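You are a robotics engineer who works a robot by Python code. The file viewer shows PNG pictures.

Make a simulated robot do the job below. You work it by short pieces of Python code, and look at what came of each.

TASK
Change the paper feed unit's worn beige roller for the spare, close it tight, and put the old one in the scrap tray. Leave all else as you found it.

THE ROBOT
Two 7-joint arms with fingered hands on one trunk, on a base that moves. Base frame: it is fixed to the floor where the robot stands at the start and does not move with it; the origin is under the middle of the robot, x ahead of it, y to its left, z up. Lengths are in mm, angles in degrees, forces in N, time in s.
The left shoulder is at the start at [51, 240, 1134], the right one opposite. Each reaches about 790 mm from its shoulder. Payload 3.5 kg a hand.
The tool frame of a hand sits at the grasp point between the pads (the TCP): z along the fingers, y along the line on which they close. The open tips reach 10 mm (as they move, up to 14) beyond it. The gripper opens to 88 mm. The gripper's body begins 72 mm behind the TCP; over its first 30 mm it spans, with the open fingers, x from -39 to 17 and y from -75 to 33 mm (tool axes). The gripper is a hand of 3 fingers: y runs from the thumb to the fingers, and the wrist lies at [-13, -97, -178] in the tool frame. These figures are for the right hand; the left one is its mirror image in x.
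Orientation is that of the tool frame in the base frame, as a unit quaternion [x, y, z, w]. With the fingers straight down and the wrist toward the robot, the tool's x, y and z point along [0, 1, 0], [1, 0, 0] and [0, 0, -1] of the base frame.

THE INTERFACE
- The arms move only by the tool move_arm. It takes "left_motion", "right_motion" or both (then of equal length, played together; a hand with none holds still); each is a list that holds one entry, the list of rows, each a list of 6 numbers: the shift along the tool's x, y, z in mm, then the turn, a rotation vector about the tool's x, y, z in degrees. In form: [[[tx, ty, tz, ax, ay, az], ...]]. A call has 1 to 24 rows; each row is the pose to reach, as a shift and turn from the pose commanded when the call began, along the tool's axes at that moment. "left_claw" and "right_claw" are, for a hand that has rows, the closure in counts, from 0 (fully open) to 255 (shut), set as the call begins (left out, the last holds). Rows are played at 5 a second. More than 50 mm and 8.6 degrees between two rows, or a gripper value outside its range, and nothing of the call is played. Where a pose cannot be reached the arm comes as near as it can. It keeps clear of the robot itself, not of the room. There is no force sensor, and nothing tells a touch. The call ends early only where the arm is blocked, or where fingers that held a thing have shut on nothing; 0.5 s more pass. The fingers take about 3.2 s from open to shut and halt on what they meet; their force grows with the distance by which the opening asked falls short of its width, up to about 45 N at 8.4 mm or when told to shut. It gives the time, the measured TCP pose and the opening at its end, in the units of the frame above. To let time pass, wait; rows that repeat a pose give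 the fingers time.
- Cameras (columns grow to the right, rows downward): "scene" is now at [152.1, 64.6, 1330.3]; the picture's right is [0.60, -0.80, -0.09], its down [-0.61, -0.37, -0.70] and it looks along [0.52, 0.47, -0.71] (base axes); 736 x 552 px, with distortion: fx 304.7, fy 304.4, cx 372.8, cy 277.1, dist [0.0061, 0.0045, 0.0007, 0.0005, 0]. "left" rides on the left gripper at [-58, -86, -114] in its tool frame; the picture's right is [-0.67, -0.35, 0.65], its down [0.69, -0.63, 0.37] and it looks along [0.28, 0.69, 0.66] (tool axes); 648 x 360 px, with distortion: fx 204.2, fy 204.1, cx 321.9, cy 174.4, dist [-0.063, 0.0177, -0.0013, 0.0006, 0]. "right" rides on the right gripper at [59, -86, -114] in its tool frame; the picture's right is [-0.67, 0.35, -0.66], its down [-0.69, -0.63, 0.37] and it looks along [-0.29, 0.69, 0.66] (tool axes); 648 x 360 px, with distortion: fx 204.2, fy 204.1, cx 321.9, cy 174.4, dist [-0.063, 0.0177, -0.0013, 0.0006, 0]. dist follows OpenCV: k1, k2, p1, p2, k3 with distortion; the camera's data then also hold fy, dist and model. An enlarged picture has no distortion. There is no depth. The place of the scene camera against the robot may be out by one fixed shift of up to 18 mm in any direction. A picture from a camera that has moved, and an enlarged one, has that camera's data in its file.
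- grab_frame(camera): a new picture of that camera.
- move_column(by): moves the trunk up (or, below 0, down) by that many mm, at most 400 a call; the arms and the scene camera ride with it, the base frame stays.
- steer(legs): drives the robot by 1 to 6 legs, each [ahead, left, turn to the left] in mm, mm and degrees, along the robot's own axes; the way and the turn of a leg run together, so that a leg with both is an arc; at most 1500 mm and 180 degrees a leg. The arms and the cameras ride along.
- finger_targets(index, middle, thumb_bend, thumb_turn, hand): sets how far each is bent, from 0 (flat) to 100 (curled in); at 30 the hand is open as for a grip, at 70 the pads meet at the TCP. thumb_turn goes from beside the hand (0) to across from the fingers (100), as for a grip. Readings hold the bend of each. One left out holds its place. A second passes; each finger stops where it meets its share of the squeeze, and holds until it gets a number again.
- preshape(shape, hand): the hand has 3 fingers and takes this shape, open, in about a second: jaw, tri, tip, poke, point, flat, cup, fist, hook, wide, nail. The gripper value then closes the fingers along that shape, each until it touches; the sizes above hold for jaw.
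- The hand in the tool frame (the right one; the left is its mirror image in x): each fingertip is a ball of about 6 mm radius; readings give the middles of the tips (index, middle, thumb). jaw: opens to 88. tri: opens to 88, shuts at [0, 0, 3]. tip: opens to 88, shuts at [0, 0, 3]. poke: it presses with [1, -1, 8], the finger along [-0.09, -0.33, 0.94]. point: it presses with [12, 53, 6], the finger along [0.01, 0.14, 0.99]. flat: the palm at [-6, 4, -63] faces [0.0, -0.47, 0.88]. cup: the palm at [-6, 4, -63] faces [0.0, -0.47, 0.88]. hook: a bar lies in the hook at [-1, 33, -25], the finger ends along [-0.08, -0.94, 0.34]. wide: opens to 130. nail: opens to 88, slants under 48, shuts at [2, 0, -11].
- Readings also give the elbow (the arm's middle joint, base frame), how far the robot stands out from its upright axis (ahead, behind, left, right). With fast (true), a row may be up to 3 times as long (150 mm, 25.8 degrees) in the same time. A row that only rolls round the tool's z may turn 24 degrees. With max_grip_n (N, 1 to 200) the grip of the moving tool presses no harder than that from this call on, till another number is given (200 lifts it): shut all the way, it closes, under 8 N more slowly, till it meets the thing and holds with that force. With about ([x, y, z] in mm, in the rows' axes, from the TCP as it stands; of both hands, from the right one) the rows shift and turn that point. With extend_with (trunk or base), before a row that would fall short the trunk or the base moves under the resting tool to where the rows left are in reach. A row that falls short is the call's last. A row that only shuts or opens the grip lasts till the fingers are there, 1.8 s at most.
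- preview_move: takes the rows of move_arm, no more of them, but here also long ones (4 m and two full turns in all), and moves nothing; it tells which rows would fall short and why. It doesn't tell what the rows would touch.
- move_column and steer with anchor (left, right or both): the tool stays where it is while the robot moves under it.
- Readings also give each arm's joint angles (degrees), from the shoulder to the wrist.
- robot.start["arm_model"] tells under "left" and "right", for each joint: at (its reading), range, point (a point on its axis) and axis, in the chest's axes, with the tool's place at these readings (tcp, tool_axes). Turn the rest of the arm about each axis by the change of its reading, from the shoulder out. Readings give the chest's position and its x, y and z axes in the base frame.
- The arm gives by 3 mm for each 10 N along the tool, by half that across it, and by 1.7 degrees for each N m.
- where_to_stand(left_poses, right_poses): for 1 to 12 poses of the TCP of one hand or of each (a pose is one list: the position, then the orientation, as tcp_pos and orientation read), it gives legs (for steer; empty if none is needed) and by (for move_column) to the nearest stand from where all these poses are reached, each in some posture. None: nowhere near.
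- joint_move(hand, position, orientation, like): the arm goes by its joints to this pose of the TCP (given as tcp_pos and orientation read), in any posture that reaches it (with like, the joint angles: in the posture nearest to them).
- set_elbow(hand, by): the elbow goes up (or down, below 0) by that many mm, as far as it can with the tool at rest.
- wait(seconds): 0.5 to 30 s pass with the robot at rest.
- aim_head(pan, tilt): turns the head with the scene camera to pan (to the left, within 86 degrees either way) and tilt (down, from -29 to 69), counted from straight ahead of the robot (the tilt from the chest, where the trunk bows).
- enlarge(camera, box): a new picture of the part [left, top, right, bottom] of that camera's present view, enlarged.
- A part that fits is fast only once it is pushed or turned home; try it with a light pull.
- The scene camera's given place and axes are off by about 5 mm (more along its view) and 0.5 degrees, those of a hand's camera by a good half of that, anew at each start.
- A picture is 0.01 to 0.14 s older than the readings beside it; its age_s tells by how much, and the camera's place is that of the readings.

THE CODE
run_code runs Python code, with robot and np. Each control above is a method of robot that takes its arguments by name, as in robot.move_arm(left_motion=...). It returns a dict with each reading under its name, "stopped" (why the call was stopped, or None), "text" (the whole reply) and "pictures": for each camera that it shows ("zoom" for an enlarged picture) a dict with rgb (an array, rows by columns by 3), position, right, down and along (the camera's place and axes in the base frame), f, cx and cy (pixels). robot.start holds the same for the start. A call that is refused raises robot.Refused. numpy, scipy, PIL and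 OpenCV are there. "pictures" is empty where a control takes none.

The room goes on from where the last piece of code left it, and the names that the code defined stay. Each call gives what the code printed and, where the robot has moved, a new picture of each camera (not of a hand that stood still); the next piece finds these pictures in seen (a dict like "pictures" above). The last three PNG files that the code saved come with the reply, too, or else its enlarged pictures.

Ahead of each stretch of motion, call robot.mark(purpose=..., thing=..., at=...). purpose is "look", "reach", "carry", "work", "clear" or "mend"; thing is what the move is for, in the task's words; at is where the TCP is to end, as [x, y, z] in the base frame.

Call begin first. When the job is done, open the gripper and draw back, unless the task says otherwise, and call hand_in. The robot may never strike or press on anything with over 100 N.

Request:
begin()

```text
The code runs in /workdir/runs/start0.
time_s: 0.0
left_tcp_pos: [385.3, 407.3, 1078.7]
left_orientation: [0.707, 0.707, 0.0, 0.0]
left_grip_width: 87.6
left_shape: jaw
left_bend: [30.0, 30.0, 30.0, 97.0]
left_fingertips: [[-5.6, 48.4, 2.4], [9.1, 49.3, 3.0], [-0.8, -49.6, 0.9]]
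left_joint angles: [-12.7, 88.1, 47.8, 125.7, 115.1, -96.9, 61.3]
left_elbow: [54.0, 545.2, 1143.7]
right_tcp_pos: [461.8, 70.6, 1113.8]
right_orientation: [0.707, 0.708, -0.001, 0.001]
right_grip_width: 87.5
right_shape: jaw
right_bend: [30.0, 30.0, 30.0, 97.0]
right_fingertips: [[5.4, 49.4, 2.1], [-8.7, 50.5, 3.1], [-0.3, -50.0, 1.0]]
right_joint angles: [130.5, 33.5, -86.5, 98.7, -123.7, 96.8, -114.9]
right_elbow: [326.8, -226.1, 1330.6]
trunk travel left (down, up): [-215.0, 239.0]
robot x, y, heading: [-1.3, -1.6, 0.1]
stands out: [526.0, 230.0, 609.0, 302.0]
chest position: [19.0, 2.0, 1137.9]
chest axes: [[0.9881, -0.0003, -0.154], [0.0, 1.0, -0.0018], [0.154, 0.0018, 0.9881]]
head pan, tilt: [37.1, 38.2]
at 0 s; pictures: scene, right, left
```

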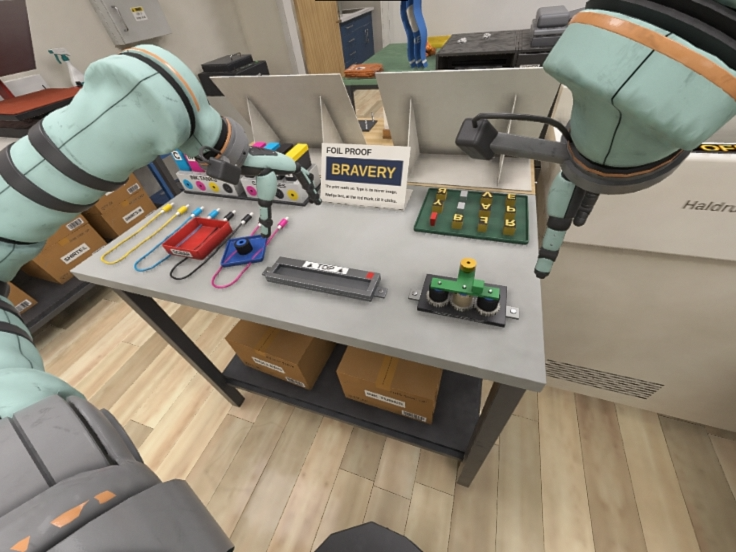

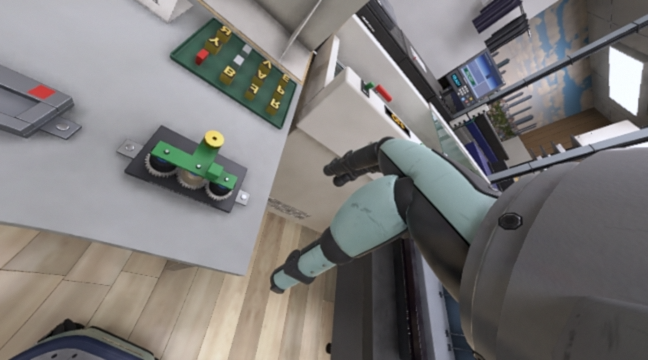

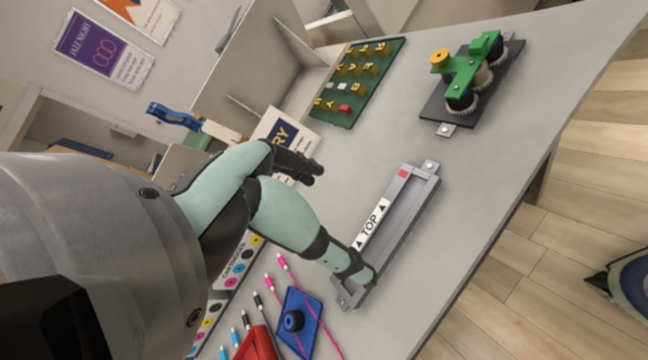

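```python
import numpy as np, cv2
from PIL import Image
print(robot.start.keys())
for k,v in robot.start['pictures'].items():
    print(k,{a:b for a,b in v.items() if a!='rgb'})
print(robot.start['arm_model'])
z1=robot.enlarge(camera='scene',box=[400,240,530,338])
print(z1['text'])
z2=robot.enlarge(camera='right',box=[110,110,260,220])
z3=robot.enlarge(camera='left',box=[400,20,550,140])
```

```text
dict_keys(['stopped', 'text', 'time_s', 'left_tcp_pos', 'left_orientation', 'left_grip_width', 'left_shape', 'left_bend', 'left_fingertips', 'left_joint angles', 'left_elbow', 'right_tcp_pos', 'right_orientation', 'right_grip_width', 'right_shape', 'right_bend', 'right_fingertips', 'right_joint angles', 'right_elbow', 'trunk travel left (down, up)', 'robot x, y, heading', 'stands out', 'chest position', 'chest axes', 'head pan, tilt', 'pictures', 'arm_model'])
scene {'position': array([ 152.1,   64.6, 1330.3]), 'right': array([ 0.5966, -0.7973, -0.0915]), 'down': array([-0.6079, -0.3745, -0.7001]), 'along': array([ 0.524 ,  0.4733, -0.7081]), 'f': 304.7, 'cx': 372.8, 'cy': 277.1, 'fy': 304.4, 'dist': array([0.0061, 0.0045, 0.0007, 0.0005, 0.    ]), 'model': 'radial', 'age_s': 0.035}
right {'position': array([ 376.8,  129.8, 1227. ]), 'right': array([ 0.3495, -0.6685,  0.6565]), 'down': array([-0.6305, -0.686 , -0.3631]), 'along': array([ 0.693 , -0.287 , -0.6612]), 'f': 204.2, 'cx': 321.9, 'cy': 174.4, 'fy': 204.1, 'dist': array([-0.063 ,  0.0177, -0.0013,  0.0006,  0.    ]), 'model': 'radial', 'age_s': 0.021}
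left {'position': array([ 300.4,  349.8, 1191.9]), 'right': array([-0.3508, -0.6694, -0.6549]), 'down': array([-0.6283,  0.6867, -0.3654]), 'along': array([ 0.6944,  0.2834, -0.6615]), 'f': 204.2, 'cx': 321.9, 'cy': 174.4, 'fy': 204.1, 'dist': array([-0.063 ,  0.0177, -0.0013,  0.0006,  0.    ]), 'model': 'radial', 'age_s': 0.026}
{'left': {'at': [-12.68, 88.1, 47.82, 125.7, 115.11, -96.89, 61.35], 'range': [[-66.0, 170.0], [-23.0, 147.0], [-147.0, 147.0], [2.0, 144.0], [-164.0, 164.0], [-164.0, 164.0], [-172.0, 172.0]], 'point': [[37.0, 171.0, 1.2], [32.6, 238.2, 1.8], [26.1, 328.3, -0.4], [34.2, 540.5, 11.5], [109.9, 517.3, 65.6], [245.6, 415.6, 160.7], [285.1, 415.7, 122.5]], 'axis': [[0.001, -0.9548, -0.2972], [0.9761, 0.0655, -0.2072], [0.072, -0.9971, 0.0239], [0.5856, 0.0229, -0.8103], [-0.6977, 0.5231, -0.4895], [-0.8877, -0.4148, -0.1998], [-0.7189, -0.0021, 0.6951]], 'slides': [False, False, False, False, False, False, False], 'tcp': [369.0, 403.4, 0.1], 'tool_axes': [[-0.0002, 1.0, 0.0029], [0.9878, -0.0002, 0.1558], [0.1558, 0.0029, -0.9878]]}, 'right': {'at': [130.52, 33.5, -86.52, 98.7, -123.71, 96.78, -114.91], 'range': [[-66.0, 170.0], [-23.0, 147.0], [-147.0, 147.0], [2.0, 144.0], [-164.0, 164.0], [-164.0, 164.0], [-172.0, 172.0]], 'point': [[37.1, -175.1, 0.6], [52.1, -232.8, 31.9], [117.9, -240.5, 93.3], [276.3, -230.0, 235.0], [303.5, -138.1, 239.0], [315.4, 53.2, 206.9], [354.9, 53.4, 168.7]], 'axis': [[-0.0005, -0.9559, 0.2938], [0.6516, -0.2232, -0.725], [0.7279, -0.0851, 0.6804], [-0.6634, 0.1638, 0.7301], [0.0615, 0.9844, -0.165], [-0.1877, 0.3672, -0.911], [0.7182, 0.0027, -0.6959]], 'slides': [False, False, False, False, False, False, False], 'tcp': [438.7, 66.5, 46.3], 'tool_axes': [[-0.0009, 1.0, 0.0029], [0.988, 0.0005, 0.1548], [0.1548, 0.003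, -0.988]]}}
5.61 times; it has an f, cx and cy of its own
at 0 s; pictures: 002_zoom.png, 003_zoom.png, 004_zoom.png
```

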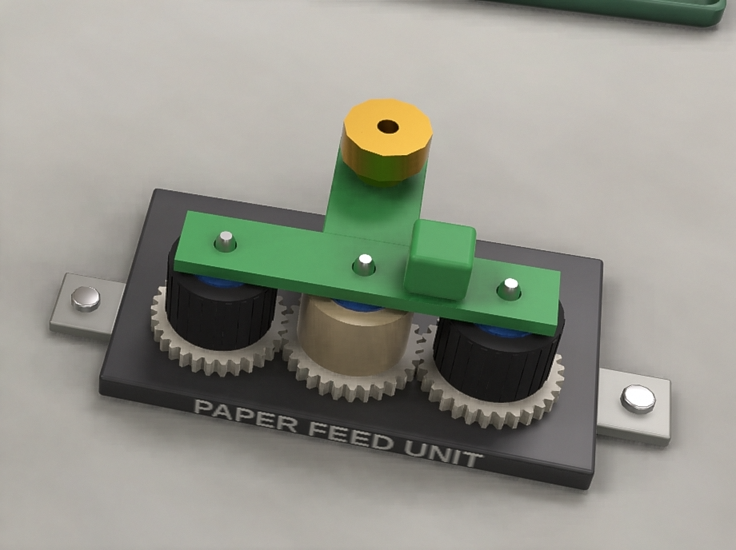

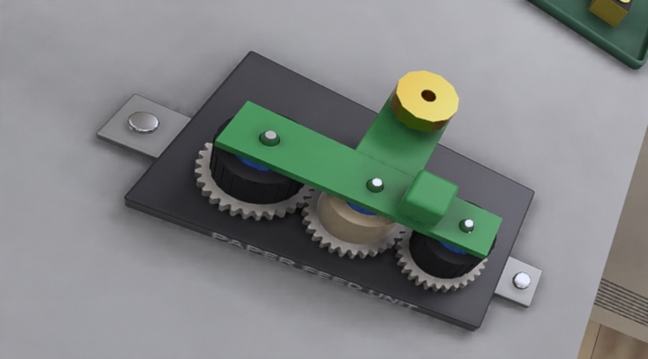

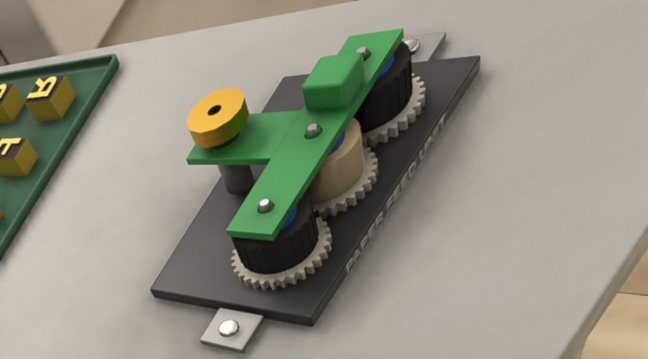

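```python
Z={}
Z['s_unit']=z1['pictures']['zoom'];Z['r_unit']=z2['pictures']['zoom'];Z['l_unit']=z3['pictures']['zoom']
for k,v in Z.items(): print(k,v['rgb'].shape,{a:b for a,b in v.items() if a!='rgb'})
Z['s_tray']=robot.enlarge(camera='scene',box=[155,195,285,292])['pictures']['zoom']
Z['l_tray']=robot.enlarge(camera='left',box=[210,265,370,360])['pictures']['zoom']
Z['s_all']=robot.enlarge(camera='scene',box=[60,100,560,420])['pictures']['zoom']
```

```text
s_unit (550, 736, 3) {'position': array([ 152.1,   64.6, 1330.3]), 'right': array([ 0.5966, -0.7973, -0.0915]), 'down': array([-0.6079, -0.3745, -0.7001]), 'along': array([ 0.524 ,  0.4733, -0.7081]), 'f': 1710.0, 'cx': -148.3, 'cy': 208.5, 'age_s': 0.035}
r_unit (359, 648, 3) {'position': array([ 376.8,  129.8, 1227. ]), 'right': array([ 0.3495, -0.6685,  0.6565]), 'down': array([-0.6305, -0.686 , -0.3631]), 'along': array([ 0.693 , -0.287 , -0.6612]), 'f': 631.5, 'cx': 766.4, 'cy': 209.1, 'age_s': 0.021}
l_unit (359, 648, 3) {'position': array([ 300.4,  349.8, 1191.9]), 'right': array([-0.3508, -0.6694, -0.6549]), 'down': array([-0.6283,  0.6867, -0.3654]), 'along': array([ 0.6944,  0.2834, -0.6615]), 'f': 574.9, 'cx': -125.8, 'cy': 456.8, 'age_s': 0.026}
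at 0 s; pictures: 005_zoom.png, 006_zoom.png, 007_zoom.png
```

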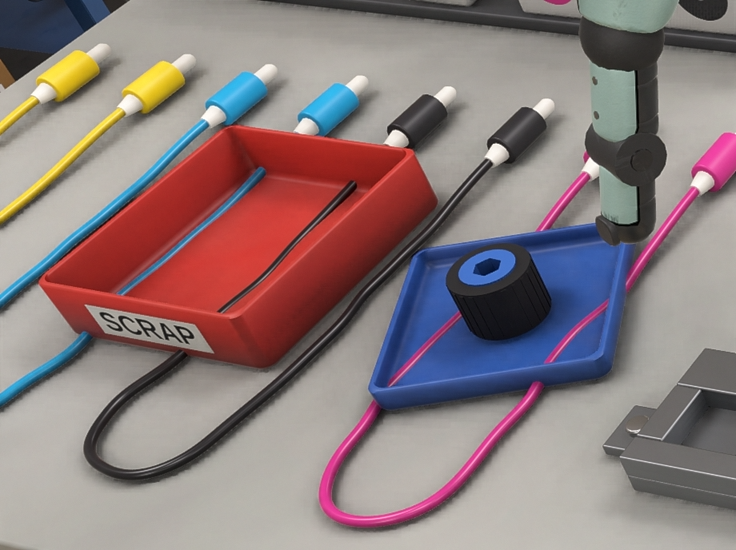

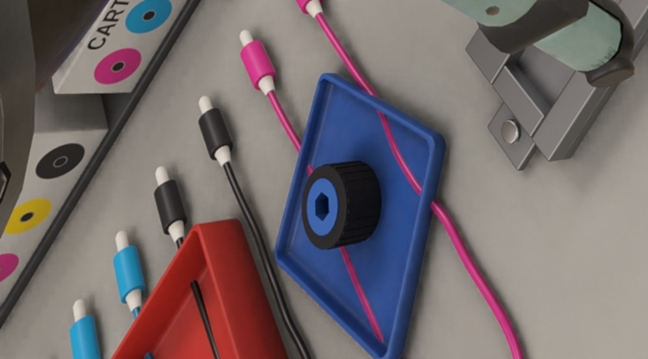

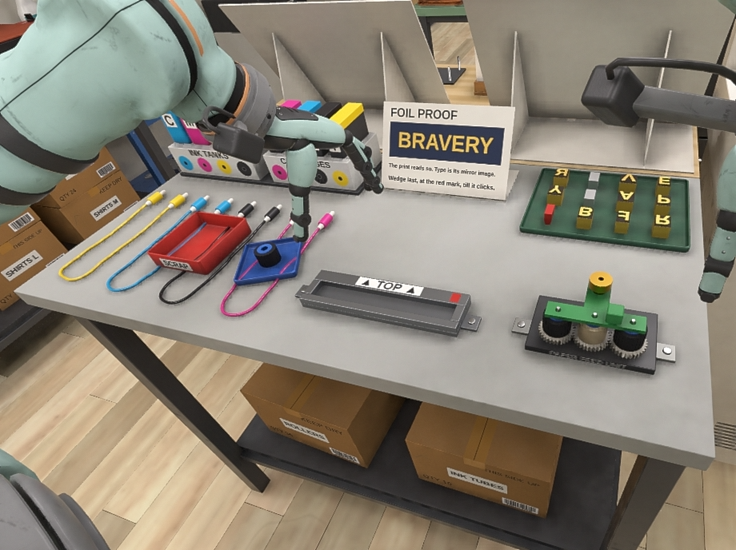

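```python
from scipy.spatial.transform import Rotation as Rot
np.set_printoptions(precision=2,suppress=True,linewidth=160)
def ray(c,u,v):
    if 'dist' in c and c.get('dist') is not None:
        K=np.array([[c['f'],0,c['cx']],[0,c.get('fy',c['f']),c['cy']],[0,0,1]])
        x,y=cv2.undistortPoints(np.array([[[u,v]]],float),K,np.array(c['dist']))[0,0]
    else:
        x,y=(u-c['cx'])/c['f'],(v-c['cy'])/c['f']
    d=x*c['right']+y*c['down']+c['along']
    return np.array(c['position'],float),d/np.linalg.norm(d)
def proj(c,P):
    P=np.atleast_2d(P)-c['position']
    x=P@c['right']/(P@c['along']);y=P@c['down']/(P@c['along'])
    if 'dist' in c and c.get('dist') is not None:
        k1,k2,p1,p2,k3=c['dist'];r2=x*x+y*y;s=1+k1*r2+k2*r2*r2
        x,y=x*s+2*p1*x*y+p2*(r2+2*x*x),y*s+p1*(r2+2*y*y)+2*p2*x*y
    return np.stack([x*c['f']+c['cx'],y*c.get('fy',c['f'])+c['cy']],1)
def tri(obs):
    A=np.zeros((3,3));b=np.zeros(3);R=[]
    for c,u,v in obs:
        o,d=ray(c,u,v);M=np.eye(3)-np.outer(d,d);A+=M;b+=M@o;R.append((o,M))
    P=np.linalg.solve(A,b)
    return P,np.array([np.linalg.norm(M@(P-o)) for o,M in R])
def onz(c,u,v,z):
    o,d=ray(c,u,v);return o+d*(z-o[2])/d[2]
pts={'nut':[(388,127),(428,96),(214,110)],'pinL':[(226,236),(270,135),(265,204)],'pinM':[(365,259),(376,183),(312,128)],'pinR':[(511,283),(469,223),(363,51)],
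'FL':[(101,376),(126,203),(313,318)],'FR':[(594,471),(479,322),(480,57)],'BL':[(155,189),(252,52),(151,290)],'BR':[(603,260),(534,191),(284,77)],
'scL':[(85,297),(142,121),(228,326)],'scR':[(638,397),(521,279),(412,44)],
'gFL':[(175,262),(216,141),(276,234)],'gBL':[(187,211),(247,101),(227,231)],'gFR':[(557,325),(490,254),(403,29)],'gBR':[(560,271),(502,216),(349,36)]}
cs=[Z['s_unit'],Z['r_unit'],Z['l_unit']]
for k,p in pts.items():
    o=[(c,*q) for c,q in zip(cs,p)]
    print(k,*tri(o),'| hands',*tri(o[1:]))
print('spare',tri([(Z['s_tray'],487,266),(Z['l_tray'],322,207)]))
```

```text
nut [559.65 192.28 944.27] [4.84 4.88 0.2 ] | hands [565.02 188.86 938.75] [0.09 0.09]
pinL [504.28 218.47 928.55] [5.5  5.15 0.48] | hands [508.59 215.21 923.04] [0.08 0.08]
pinM [517.98 178.39 928.47] [4.99 4.97 0.2 ] | hands [522.56 174.64 922.8 ] [0.31 0.31]
pinR [531.53 138.05 928.51] [4.51 4.8  0.66] | hands [536.53 133.61 922.41] [0.43 0.43]
FL [464.13 238.31 886.15] [6.65 6.14 1.  ] | hands [468.31 234.81 878.71] [0.84 0.84]
FR [514.81  97.68 883.95] [4.04 4.1  0.72] | hands [518.56  93.69 879.32] [1.11 1.11]
BL [548.76 266.99 886.31] [6.24 5.63 0.74] | hands [554.4  264.37 879.47] [0.04 0.04]
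BR [597.82 125.6  885.44] [3.91 4.25 0.44] | hands [603.73 121.44 879.06] [0.15 0.15]
scL [492.89 262.06 885.35] [6.41 5.16 1.68] | hands [497.09 259.29 880.42] [0.51 0.51]
scR [548.39  96.44 885.2 ] [4.05 4.08 0.19] | hands [552.97  92.21 880.09] [0.57 0.57]
gFL [489.5  227.79 925.14] [5.88 5.27 0.89] | hands [493.62 224.57 920.02] [0.5 0.5]
gBL [510.69 235.41 925.29] [5.8  5.29 0.65] | hands [515.23 232.33 919.77] [0.07 0.07]
gFR [528.34 121.1  923.35] [5.03 5.32 0.56] | hands [533.9  115.86 916.72] [0.57 0.57]
gBR [547.99 128.93 924.74] [4.15 4.33 0.39] | hands [552.85 124.86 919.54] [0.47 0.47]
spare (array([386.57, 645.91, 929.06]), array([6.81, 6.81]))
at 0 s; pictures: none, as the robot has not moved
```

```python
from scipy.optimize import least_squares
Z['s_type']=robot.enlarge(camera='scene',box=[408,165,538,262])['pictures']['zoom']
Z['r_type']=robot.enlarge(camera='right',box=[160,10,310,135])['pictures']['zoom']
Z['l_type']=robot.enlarge(camera='left',box=[295,25,425,135])['pictures']['zoom']
```

```text
at 0 s; pictures: 008_zoom.png, 009_zoom.png, 010_zoom.png
```

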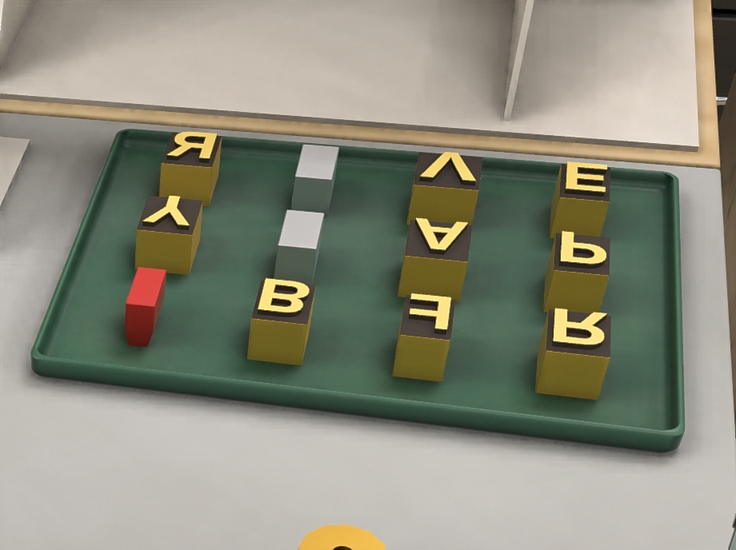

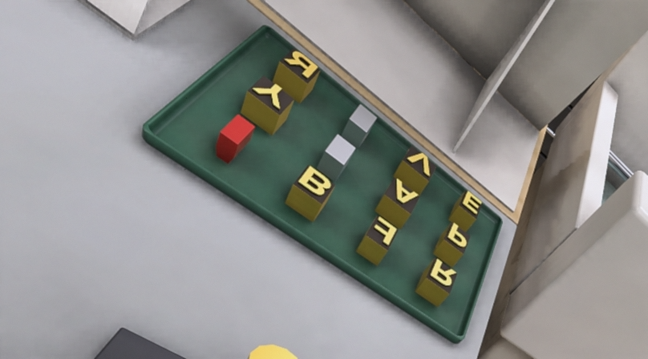

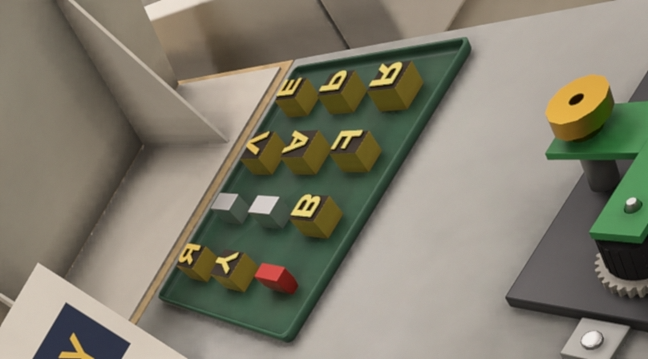

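```python
Z['s_fr']=robot.enlarge(camera='scene',box=[258,230,392,330])['pictures']['zoom']
Z['r_fr']=robot.enlarge(camera='right',box=[0,55,110,150])['pictures']['zoom']
Z['l_fr']=robot.enlarge(camera='left',box=[315,150,455,320])['pictures']['zoom']
```

```text
at 0 s; pictures: 011_zoom.png, 012_zoom.png, 013_zoom.png
```

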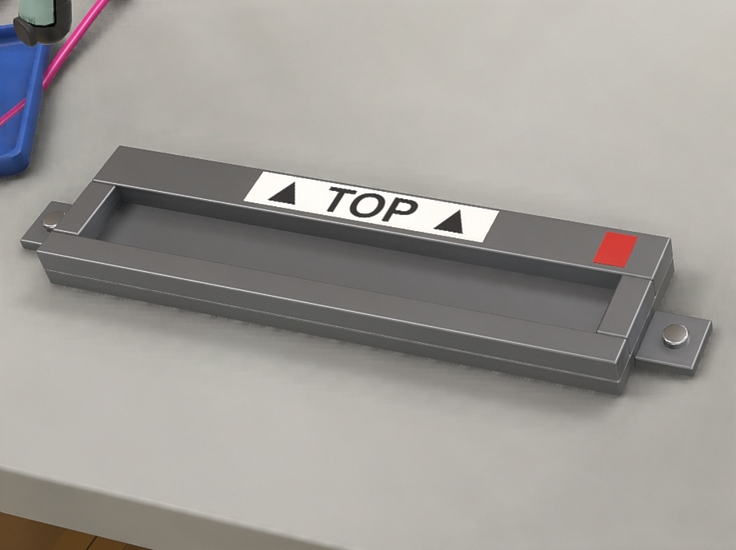

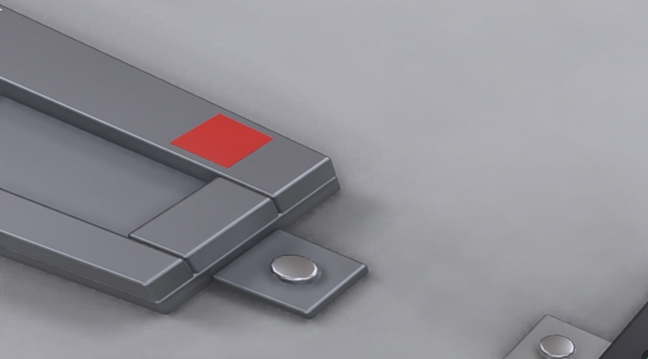

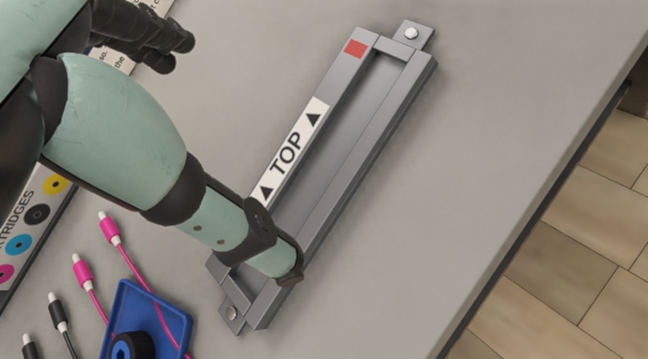

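```python
OBS={k:[('s_unit',*p[0]),('r_unit',*p[1]),('l_unit',*p[2])] for k,p in pts.items() if k not in('gFR',)}
OBS['red']=[('s_fr',615.5,250),('r_fr',221,141),('l_fr',355.5,48.5)]
OBS['frsc']=[('s_fr',675,335),('r_fr',294,266),('l_fr',411,32)]
OBS['frscL']=[('s_fr',53,218),('l_fr',231,313),('s_tray',636,424),('l_tray',509,131)]
OBS['spare']=[('s_tray',487,266),('l_tray',322,207)]
OBS['w1']=[('s_type',316,162),('r_type',363,118),('l_type',226,201)]
OBS['w2']=[('s_type',300,229),('r_type',340,150),('l_type',264,205)]
OBS['wedge']=[('s_type',146,287),('r_type',237,129),('l_type',271,272)]
OBS['blk1']=[('s_tray',546,105),('l_tray',205,101)]
OBS['blk2']=[('s_tray',448,93),('l_tray',162,171)]
OBS['cy1']=[('s_tray',360,81),('l_tray',122,236)]
OBS['cy2']=[('s_tray',269,70),('l_tray',79,304)]
def adj(c,p):
    R=Rot.from_rotvec(np.radians(p[3:6])).as_matrix();d=dict(c)
    d['position']=c['position']+p[:3]
    for k in('right','down','along'): d[k]=R@c[k]
    return d
names=list(OBS)
P0=np.array([tri([(Z[c],u,v) for c,u,v in OBS[k]])[0] for k in names])
def res(x):
    cp={'s':x[:6],'r':x[6:12],'l':x[12:18]};P=x[18:].reshape(-1,3);r=[]
    for k,p in zip(names,P):
        for c,u,v in OBS[k]:
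            r+=list((proj(adj(Z[c],cp[c[0]]),p)[0]-(u,v))/1.2)
    r+=list(x[:3]/10)+list(x[3:6]/0.4)+list(x[6:9]/2)+list(x[9:12]/0.25)+list(x[12:15]/2)+list(x[15:18]/0.25)
    D=dict(zip(names,P))
    for g in (['FL','FR','BL','BR'],['pinL','pinM','pinR'],['scL','scR'],['frsc','frscL'],['blk1','blk2','cy1','cy2'],['w1','w2'],['gFL','gBL','gBR']):
        zz=np.array([D[k][2] for k in g]);r+=list((zz-zz.mean())/0.3)
    return np.array(r)
s=least_squares(res,np.r_[np.zeros(18),P0.ravel()],loss='soft_l1')
print(s.x[:18].reshape(3,6),np.sqrt(np.mean(s.fun**2)))
D=dict(zip(names,s.x[18:].reshape(-1,3)))
for k in D: print(k,D[k])
CP={'s':s.x[:6],'r':s.x[6:12],'l':s.x[12:18]}
```

```text
[[ 8.24 -7.54 -7.28 -0.14 -0.07  0.04]
 [ 0.59  0.17 -0.33 -0.06  0.04 -0.14]
 [-0.9   0.07  0.59 -0.   -0.11  0.04]] 0.5676231661405171
nut [565.65 188.27 938.37]
pinL [509.23 214.66 923.12]
pinM [523.02 174.23 923.11]
pinR [536.64 133.43 923.18]
FL [469.15 235.12 879.33]
FR [518.84  92.47 879.23]
BL [555.15 264.11 879.24]
BR [604.12 120.79 879.22]
scL [497.58 258.74 879.28]
scR [553.46  91.26 879.36]
gFL [494.37 224.08 919.41]
gBL [515.97 231.88 919.39]
gBR [553.12 124.11 919.36]
red [482.21 353.56 889.56]
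frsc [468.06 317.03 878.46]
frscL [384.69 565.38 878.5 ]
spare [400.28 669.66 903.06]
w1 [846.85 323.61 893.96]
w2 [793.2  305.92 893.92]
wedge [720.44 341.37 895.38]
blk1 [507.48 784.37 880.97]
blk2 [488.83 839.09 880.97]
cy1 [471.84 890.88 880.97]
cy2 [453.46 945.97 880.97]
at 0 s; pictures: none, as the robot has not moved
```

```python
A={k:adj(v,CP[k[0]]) for k,v in Z.items()}
th=np.radians(18.7)
W=np.array([np.cos(th),np.sin(th),0]);U=np.array([-np.sin(th),np.cos(th),0]);O=np.array([523,174.1,0])
def loc(P): return np.array([(P-O)@W,(P-O)@U,P[2]])
def glob(w,u,z): return O+w*W+u*U+np.array([0,0,z])
for k in D: print(k,loc(D[k]))
def up(c,box,name,s=4):
    im=Image.fromarray(c['rgb']).crop(box);im=im.resize((im.width*s,im.height*s),Image.BICUBIC);im.save(name)
up(Z['s_unit'],(270,80,500,410),'a.png',3)
up(Z['l_unit'],(170,30,430,240),'b.png',4)
up(Z['r_unit'],(290,55,520,275),'c.png',4)
```

```text
nut [ 44.94  -0.25 938.37]
pinL [ -0.04  42.83 923.12]
pinM [  0.06   0.12 923.11]
pinR [ -0.12 -42.89 923.18]
FL [-31.44  75.06 879.33]
FR [-30.11 -75.98 879.23]
BL [ 59.31  74.95 879.24]
BR [ 59.75 -76.5  879.22]
scL [  3.06  88.32 879.28]
scR [  2.29 -88.23 879.36]
gFL [-11.09  56.52 919.41]
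gBL [ 11.87  56.98 919.39]
gBR [ 12.5  -57.01 919.36]
red [ 18.9  183.06 889.56]
frsc [ -6.22 153.   878.46]
frscL [ -5.56 414.97 878.5 ]
spare [ 42.65 508.74 903.06]
w1 [354.68  37.79 893.96]
w2 [298.21  38.23 893.92]
wedge [240.65  95.14 895.38]
blk1 [180.96 583.03 880.97]
blk2 [180.84 640.84 880.97]
cy1 [181.35 695.34 880.97]
cy2 [181.61 753.41 880.97]
at 0 s; pictures: a.png, b.png, c.png
```

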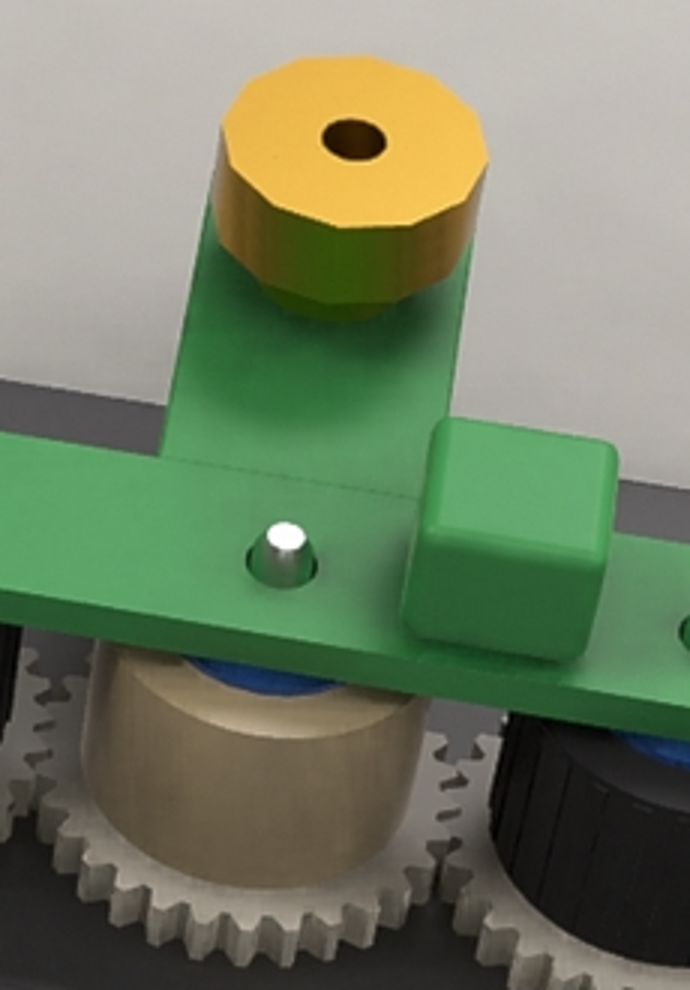

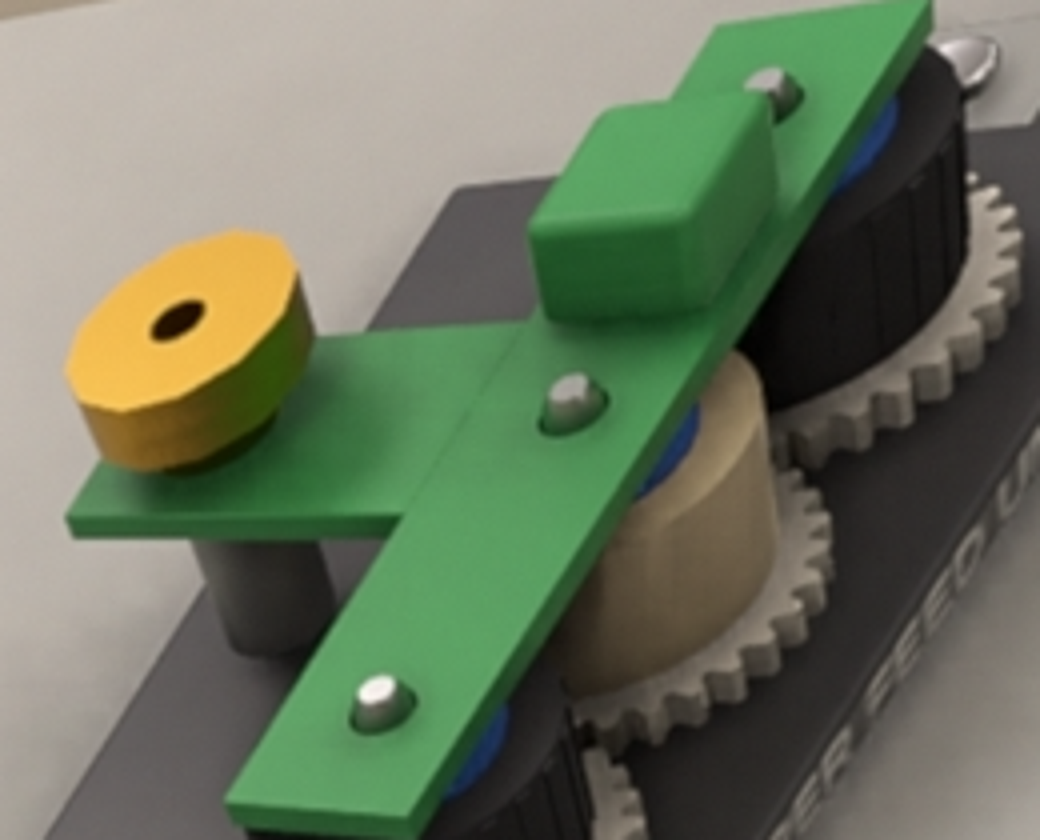

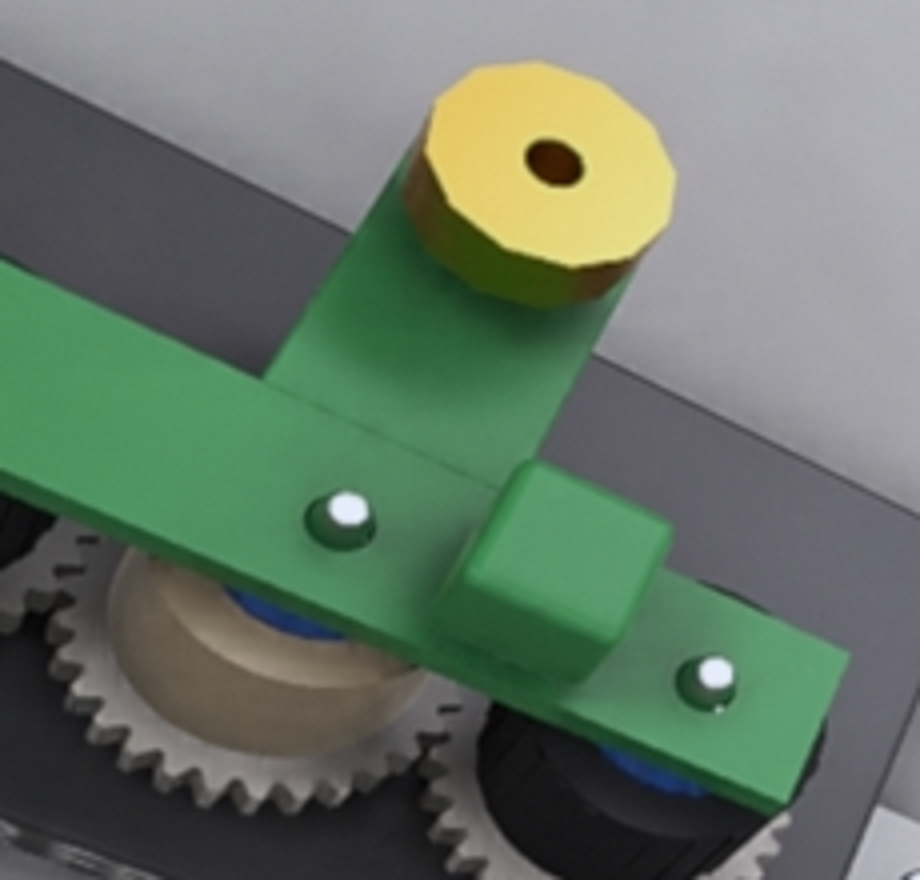

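```python
def circ(C,r,n=48,a0=0):
    a=np.radians(a0)+np.linspace(0,2*np.pi,n+1);return np.array(C)+r*np.stack([np.cos(a),np.sin(a),0*a],1)
def rect(w0,w1,u0,u1,z): return np.array([glob(w0,u0,z),glob(w1,u0,z),glob(w1,u1,z),glob(w0,u1,z),glob(w0,u0,z)])
def overlay(c,lines,name,box=None,s=2,col=(255,0,0)):
    im=c['rgb']
    if box is None: box=(0,0,im.shape[1],im.shape[0])
    im=cv2.resize(np.ascontiguousarray(im[box[1]:box[3],box[0]:box[2]]),None,fx=s,fy=s,interpolation=cv2.INTER_CUBIC)
    for L in lines:
        p=(proj(c,L)-box[:2]+0.5)*s-0.5
        if len(p)==1: cv2.drawMarker(im,tuple(np.round(p[0]).astype(int)),col,cv2.MARKER_CROSS,10,1)
        else: cv2.polylines(im,[np.round(p*16).astype(np.int32)],False,col,1,cv2.LINE_AA,4)
    if name: Image.fromarray(im).save(name)
    return im
# nut diameter
for u,v in [(270+220/3,80+128/3),(270+488/3,80+158/3)]: print(loc(onz(A['s_unit'],u,v,938.4)))
for u,v in [(290+423/4,55+152/4),(290+676/4,55+178/4)]: print(loc(onz(A['r_unit'],u,v,938.4)))
print('block top centre',loc(tri([(A['s_unit'],270+520/3,80+487/3),(A['l_unit'],170+650/4,30+160/4),(A['r_unit'],290+566/4,55+550/4)])[0]))
L=[circ(glob(45,0,938.4),13),circ(glob(45,0,927.4),13),circ(glob(45,0,919.4),8),circ(glob(45,0,938.4),3),rect(-12,12,-57,57,919.4),rect(-12,12,-57,57,915.4),rect(12,59,-14,14,919.4),
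rect(-9,9,-30.5,-12.5,919.4),rect(-9,9,-30.5,-12.5,935.4),circ(glob(0,0,909),16),circ(glob(0,0,887),16),circ(glob(0,42.85,909),17),circ(glob(0,42.85,887),17),circ(glob(0,-42.85,909),17),circ(glob(0,-42.85,887),17),circ(glob(0,0,887),22.7),circ(glob(45,0,879.3),7)]
overlay(A['s_unit'],L,'a.png',(130,80,600,440),3);overlay(A['l_unit'],L,'b.png',(170,20,440,300),4);overlay(A['r_unit'],L,'c.png',(180,55,520,300),4);
```

```text
[ 43.85  13.53 938.4 ]
[ 45.2  -13.96 938.4 ]
[ 37.63  11.74 938.4 ]
[ 51.44 -12.66 938.4 ]
block top centre [  0.48 -21.17 935.28]
at 0 s; pictures: a.png, b.png, c.png
```

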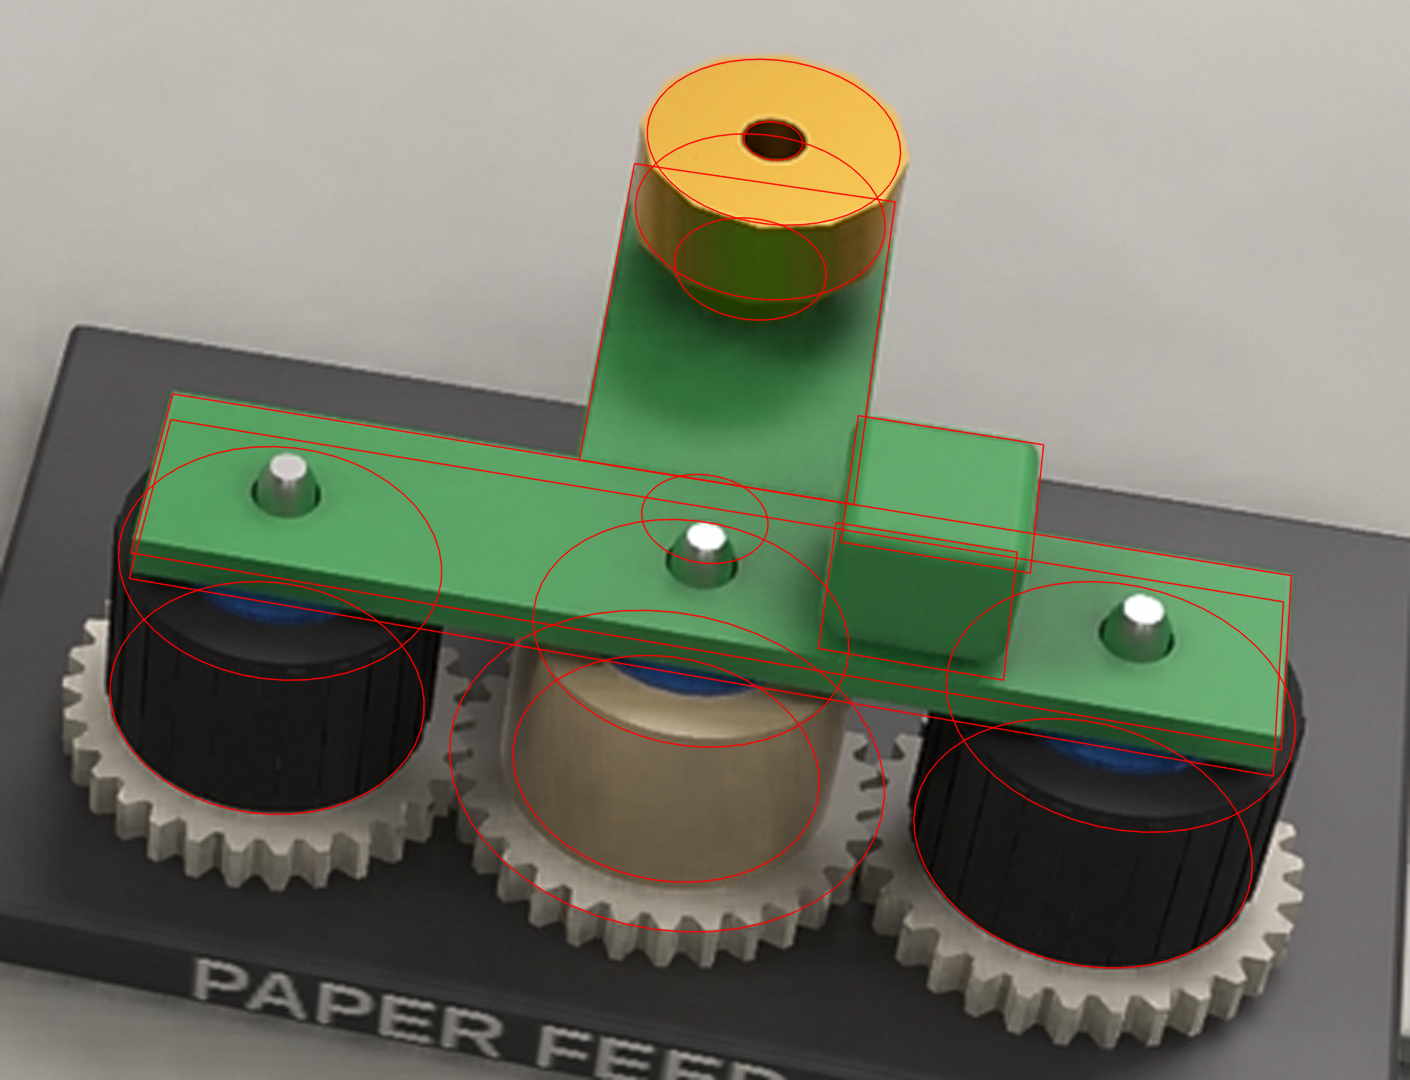

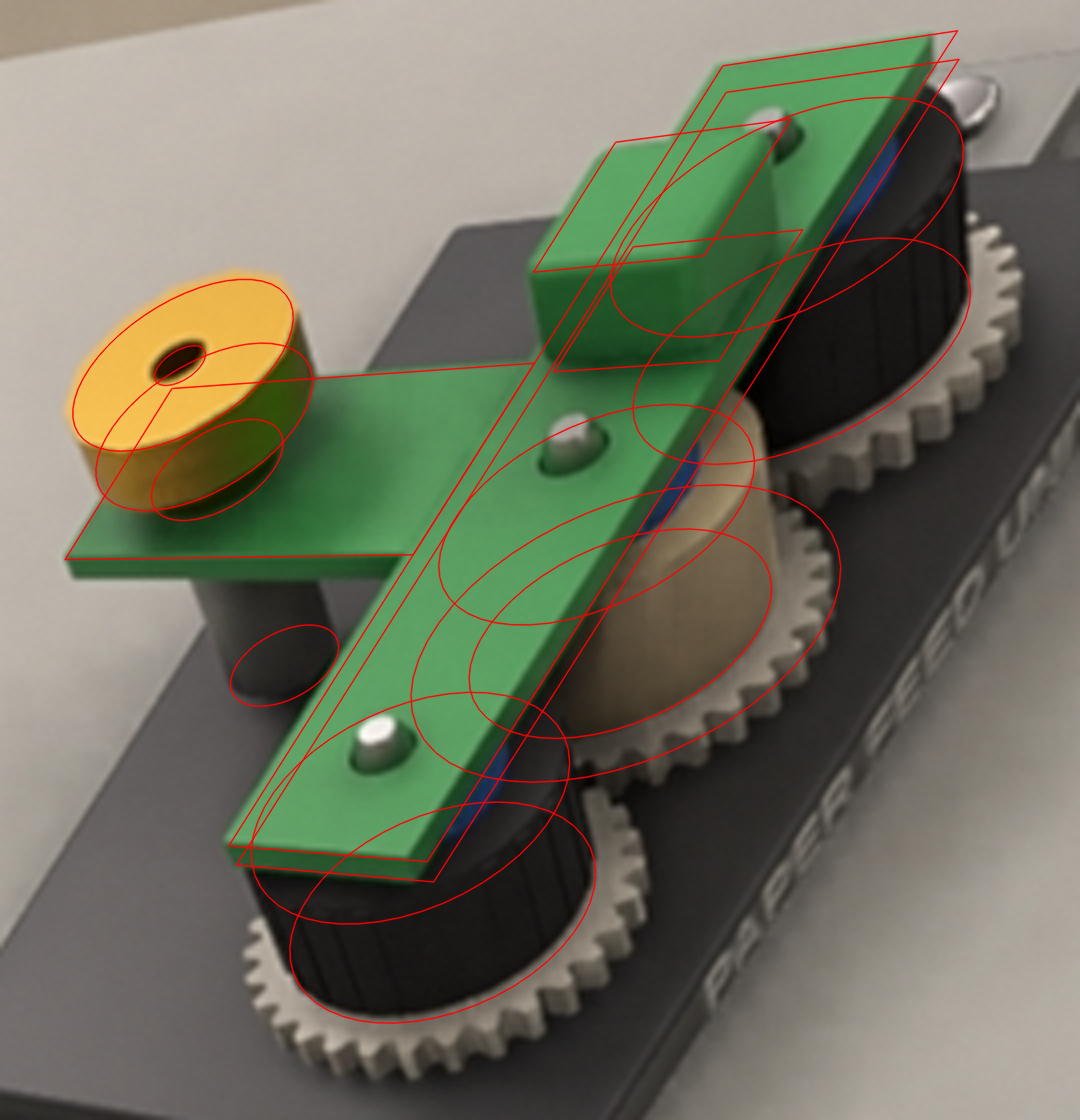

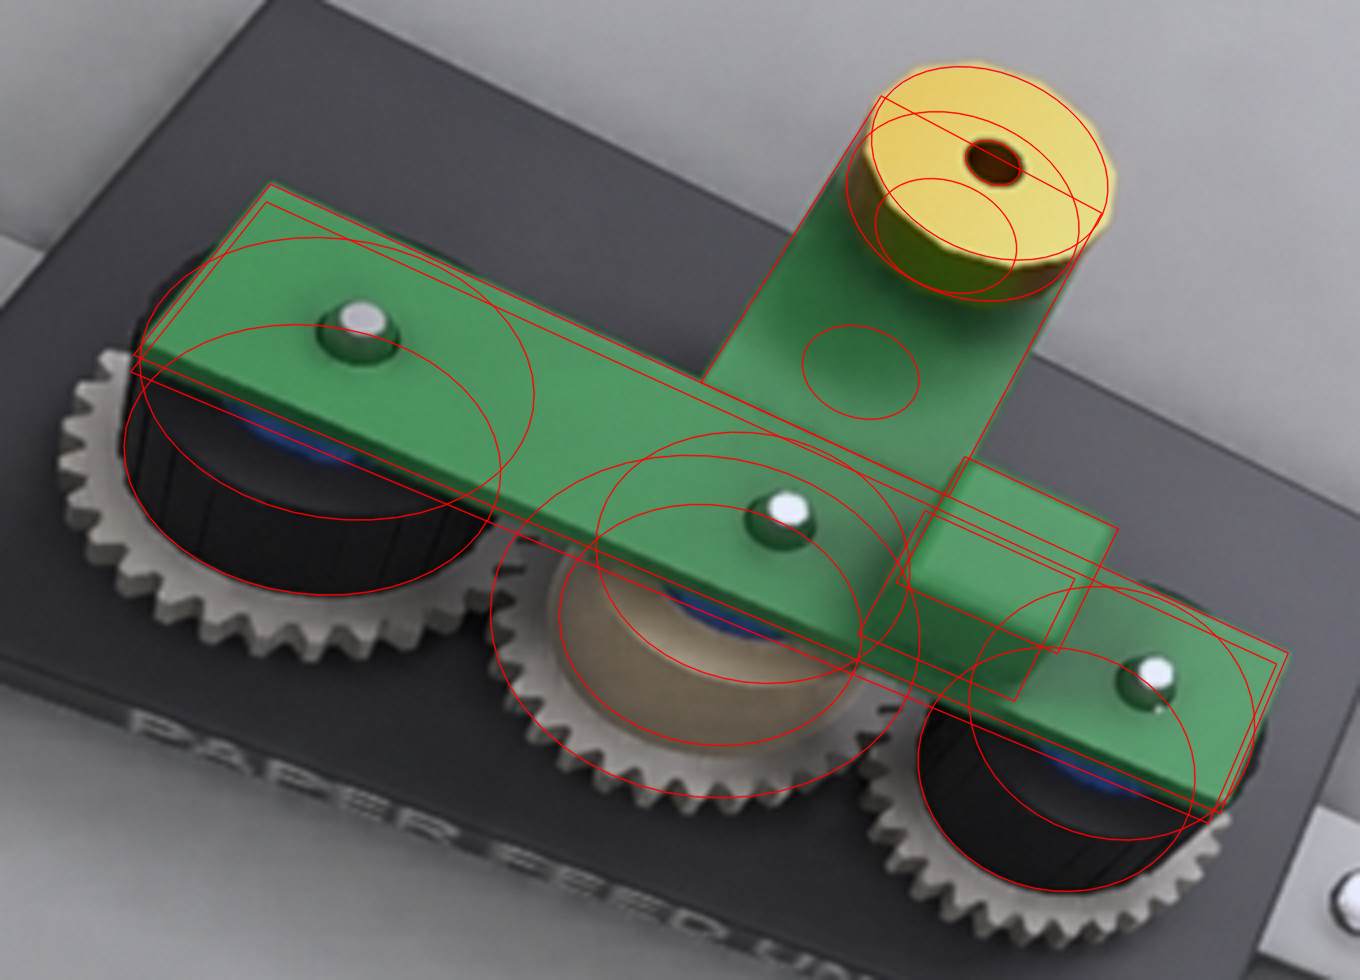

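```python
def Rdown(psi):
    p=np.radians(psi);return np.array([[-np.sin(p),np.cos(p),0],[np.cos(p),np.sin(p),0],[0,0,-1]]).T
def pose_of(r,h): return np.array(r[h+'_tcp_pos'],float),Rot.from_quat(r[h+'_orientation']).as_matrix()
def psi_of(R): return np.degrees(np.arctan2(R[1,1],R[0,1]))
CMD={h:(pose_of(robot.start,h)[0],Rdown(0)) for h in('left','right')}
LAST=robot.start
def row(fr,to):
    return list(fr[1].T@(to[0]-fr[0]))+list(np.degrees(Rot.from_matrix(fr[1].T@to[1]).as_rotvec()))
def prev(h,poses):
    r=robot.preview_move(**{h+'_motion':[[row(CMD[h],p) for p in poses]]});return r['text']
NUT=glob(45,-0.2,938.4);BLK=glob(0.4,-21.3,935.4)
print(NUT,BLK)
for a0 in(-100,-130,-160):
    ps=[(NUT+[0,0,60],Rdown(a0/2)),(NUT+[0,0,40],Rdown(a0))]+[(NUT,Rdown(a)) for a in range(a0,121,20)]
    print(a0,[a for a in range(a0,121,20)],prev('left',ps))
print(prev('right',[(np.array([430,-120,1050]),Rdown(18.7)),(BLK+[0,0,60],Rdown(18.7)),(BLK,Rdown(18.7))]))
for u,v in [(230,126),(412,149),(238,317),(41,279)]: print('scrap',onz(A['s_tray'],u,v,901),loc(onz(A['s_tray'],u,v,901)))
print(tri([(A['s_tray'],412,149),(A['l_tray'],197,224)]))
```

```text
[565.69 188.34 938.4 ] [530.21 154.05 935.4 ]
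-100 [-100, -80, -60, -40, -20, 0, 20, 40, 60, 80, 100, 120] left hand would fall short: row 11, 12, 13, 14 (row 11: the arm would meet the other arm; short by 0.0 mm and 12.0 degrees; another posture of the arm reaches the last pose; with extend_with the robot looks for a place from which the rows are in reach)
left fingertips at the last pose, as now bent (base frame): [[545.0, 232.0, 937.0], [532.0, 226.0, 936.0], [590.0, 144.0, 938.0]]
-130 [-130, -110, -90, -70, -50, -30, -10, 10, 30, 50, 70, 90, 110] left hand would fall short: row 13, 14, 15 (row 13: the arm would meet the other arm; short by 0.0 mm and 21.0 degrees; another posture of the arm reaches the last pose; with extend_with the robot looks for a place from which the rows are in reach)
left fingertips at the last pose, as now bent (base frame): [[553.0, 235.0, 937.0], [539.0, 231.0, 936.0], [582.0, 140.0, 938.0]]
-160 [-160, -140, -120, -100, -80, -60, -40, -20, 0, 20, 40, 60, 80, 100, 120] left hand would fall short: row 2, 3, 4, 14, 15, 16, 17 (row 2: joint 5 at its end (1 is at the shoulder); short by 6.0 mm and 27.0 degrees; another posture of the arm reaches the last pose; with extend_with the robot looks for a place from which the rows are in reach)
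left fingertips at the last pose, as now bent (base frame): [[545.0, 232.0, 937.0], [532.0, 226.0, 936.0], [590.0, 144.0, 938.0]]
every row is in reach
right fingertips at the last pose, as now bent (base frame): [[574.0, 173.0, 934.0], [579.0, 160.0, 933.0], [482.0, 137.0, 936.0]]
scrap [402.   876.43 901.  ] [110.57 704.05 901.  ]
scrap [436.64 778.18 901.  ] [111.87 599.88 901.  ]
scrap [325.05 737.63 901.  ] [ -6.83 597.25 901.  ]
scrap [291.97 841.26 901.  ] [ -4.93 706.01 901.  ]
(array([431.97, 766.03, 908.12]), array([0.01, 0.01]))
at 0 s; pictures: scene
```

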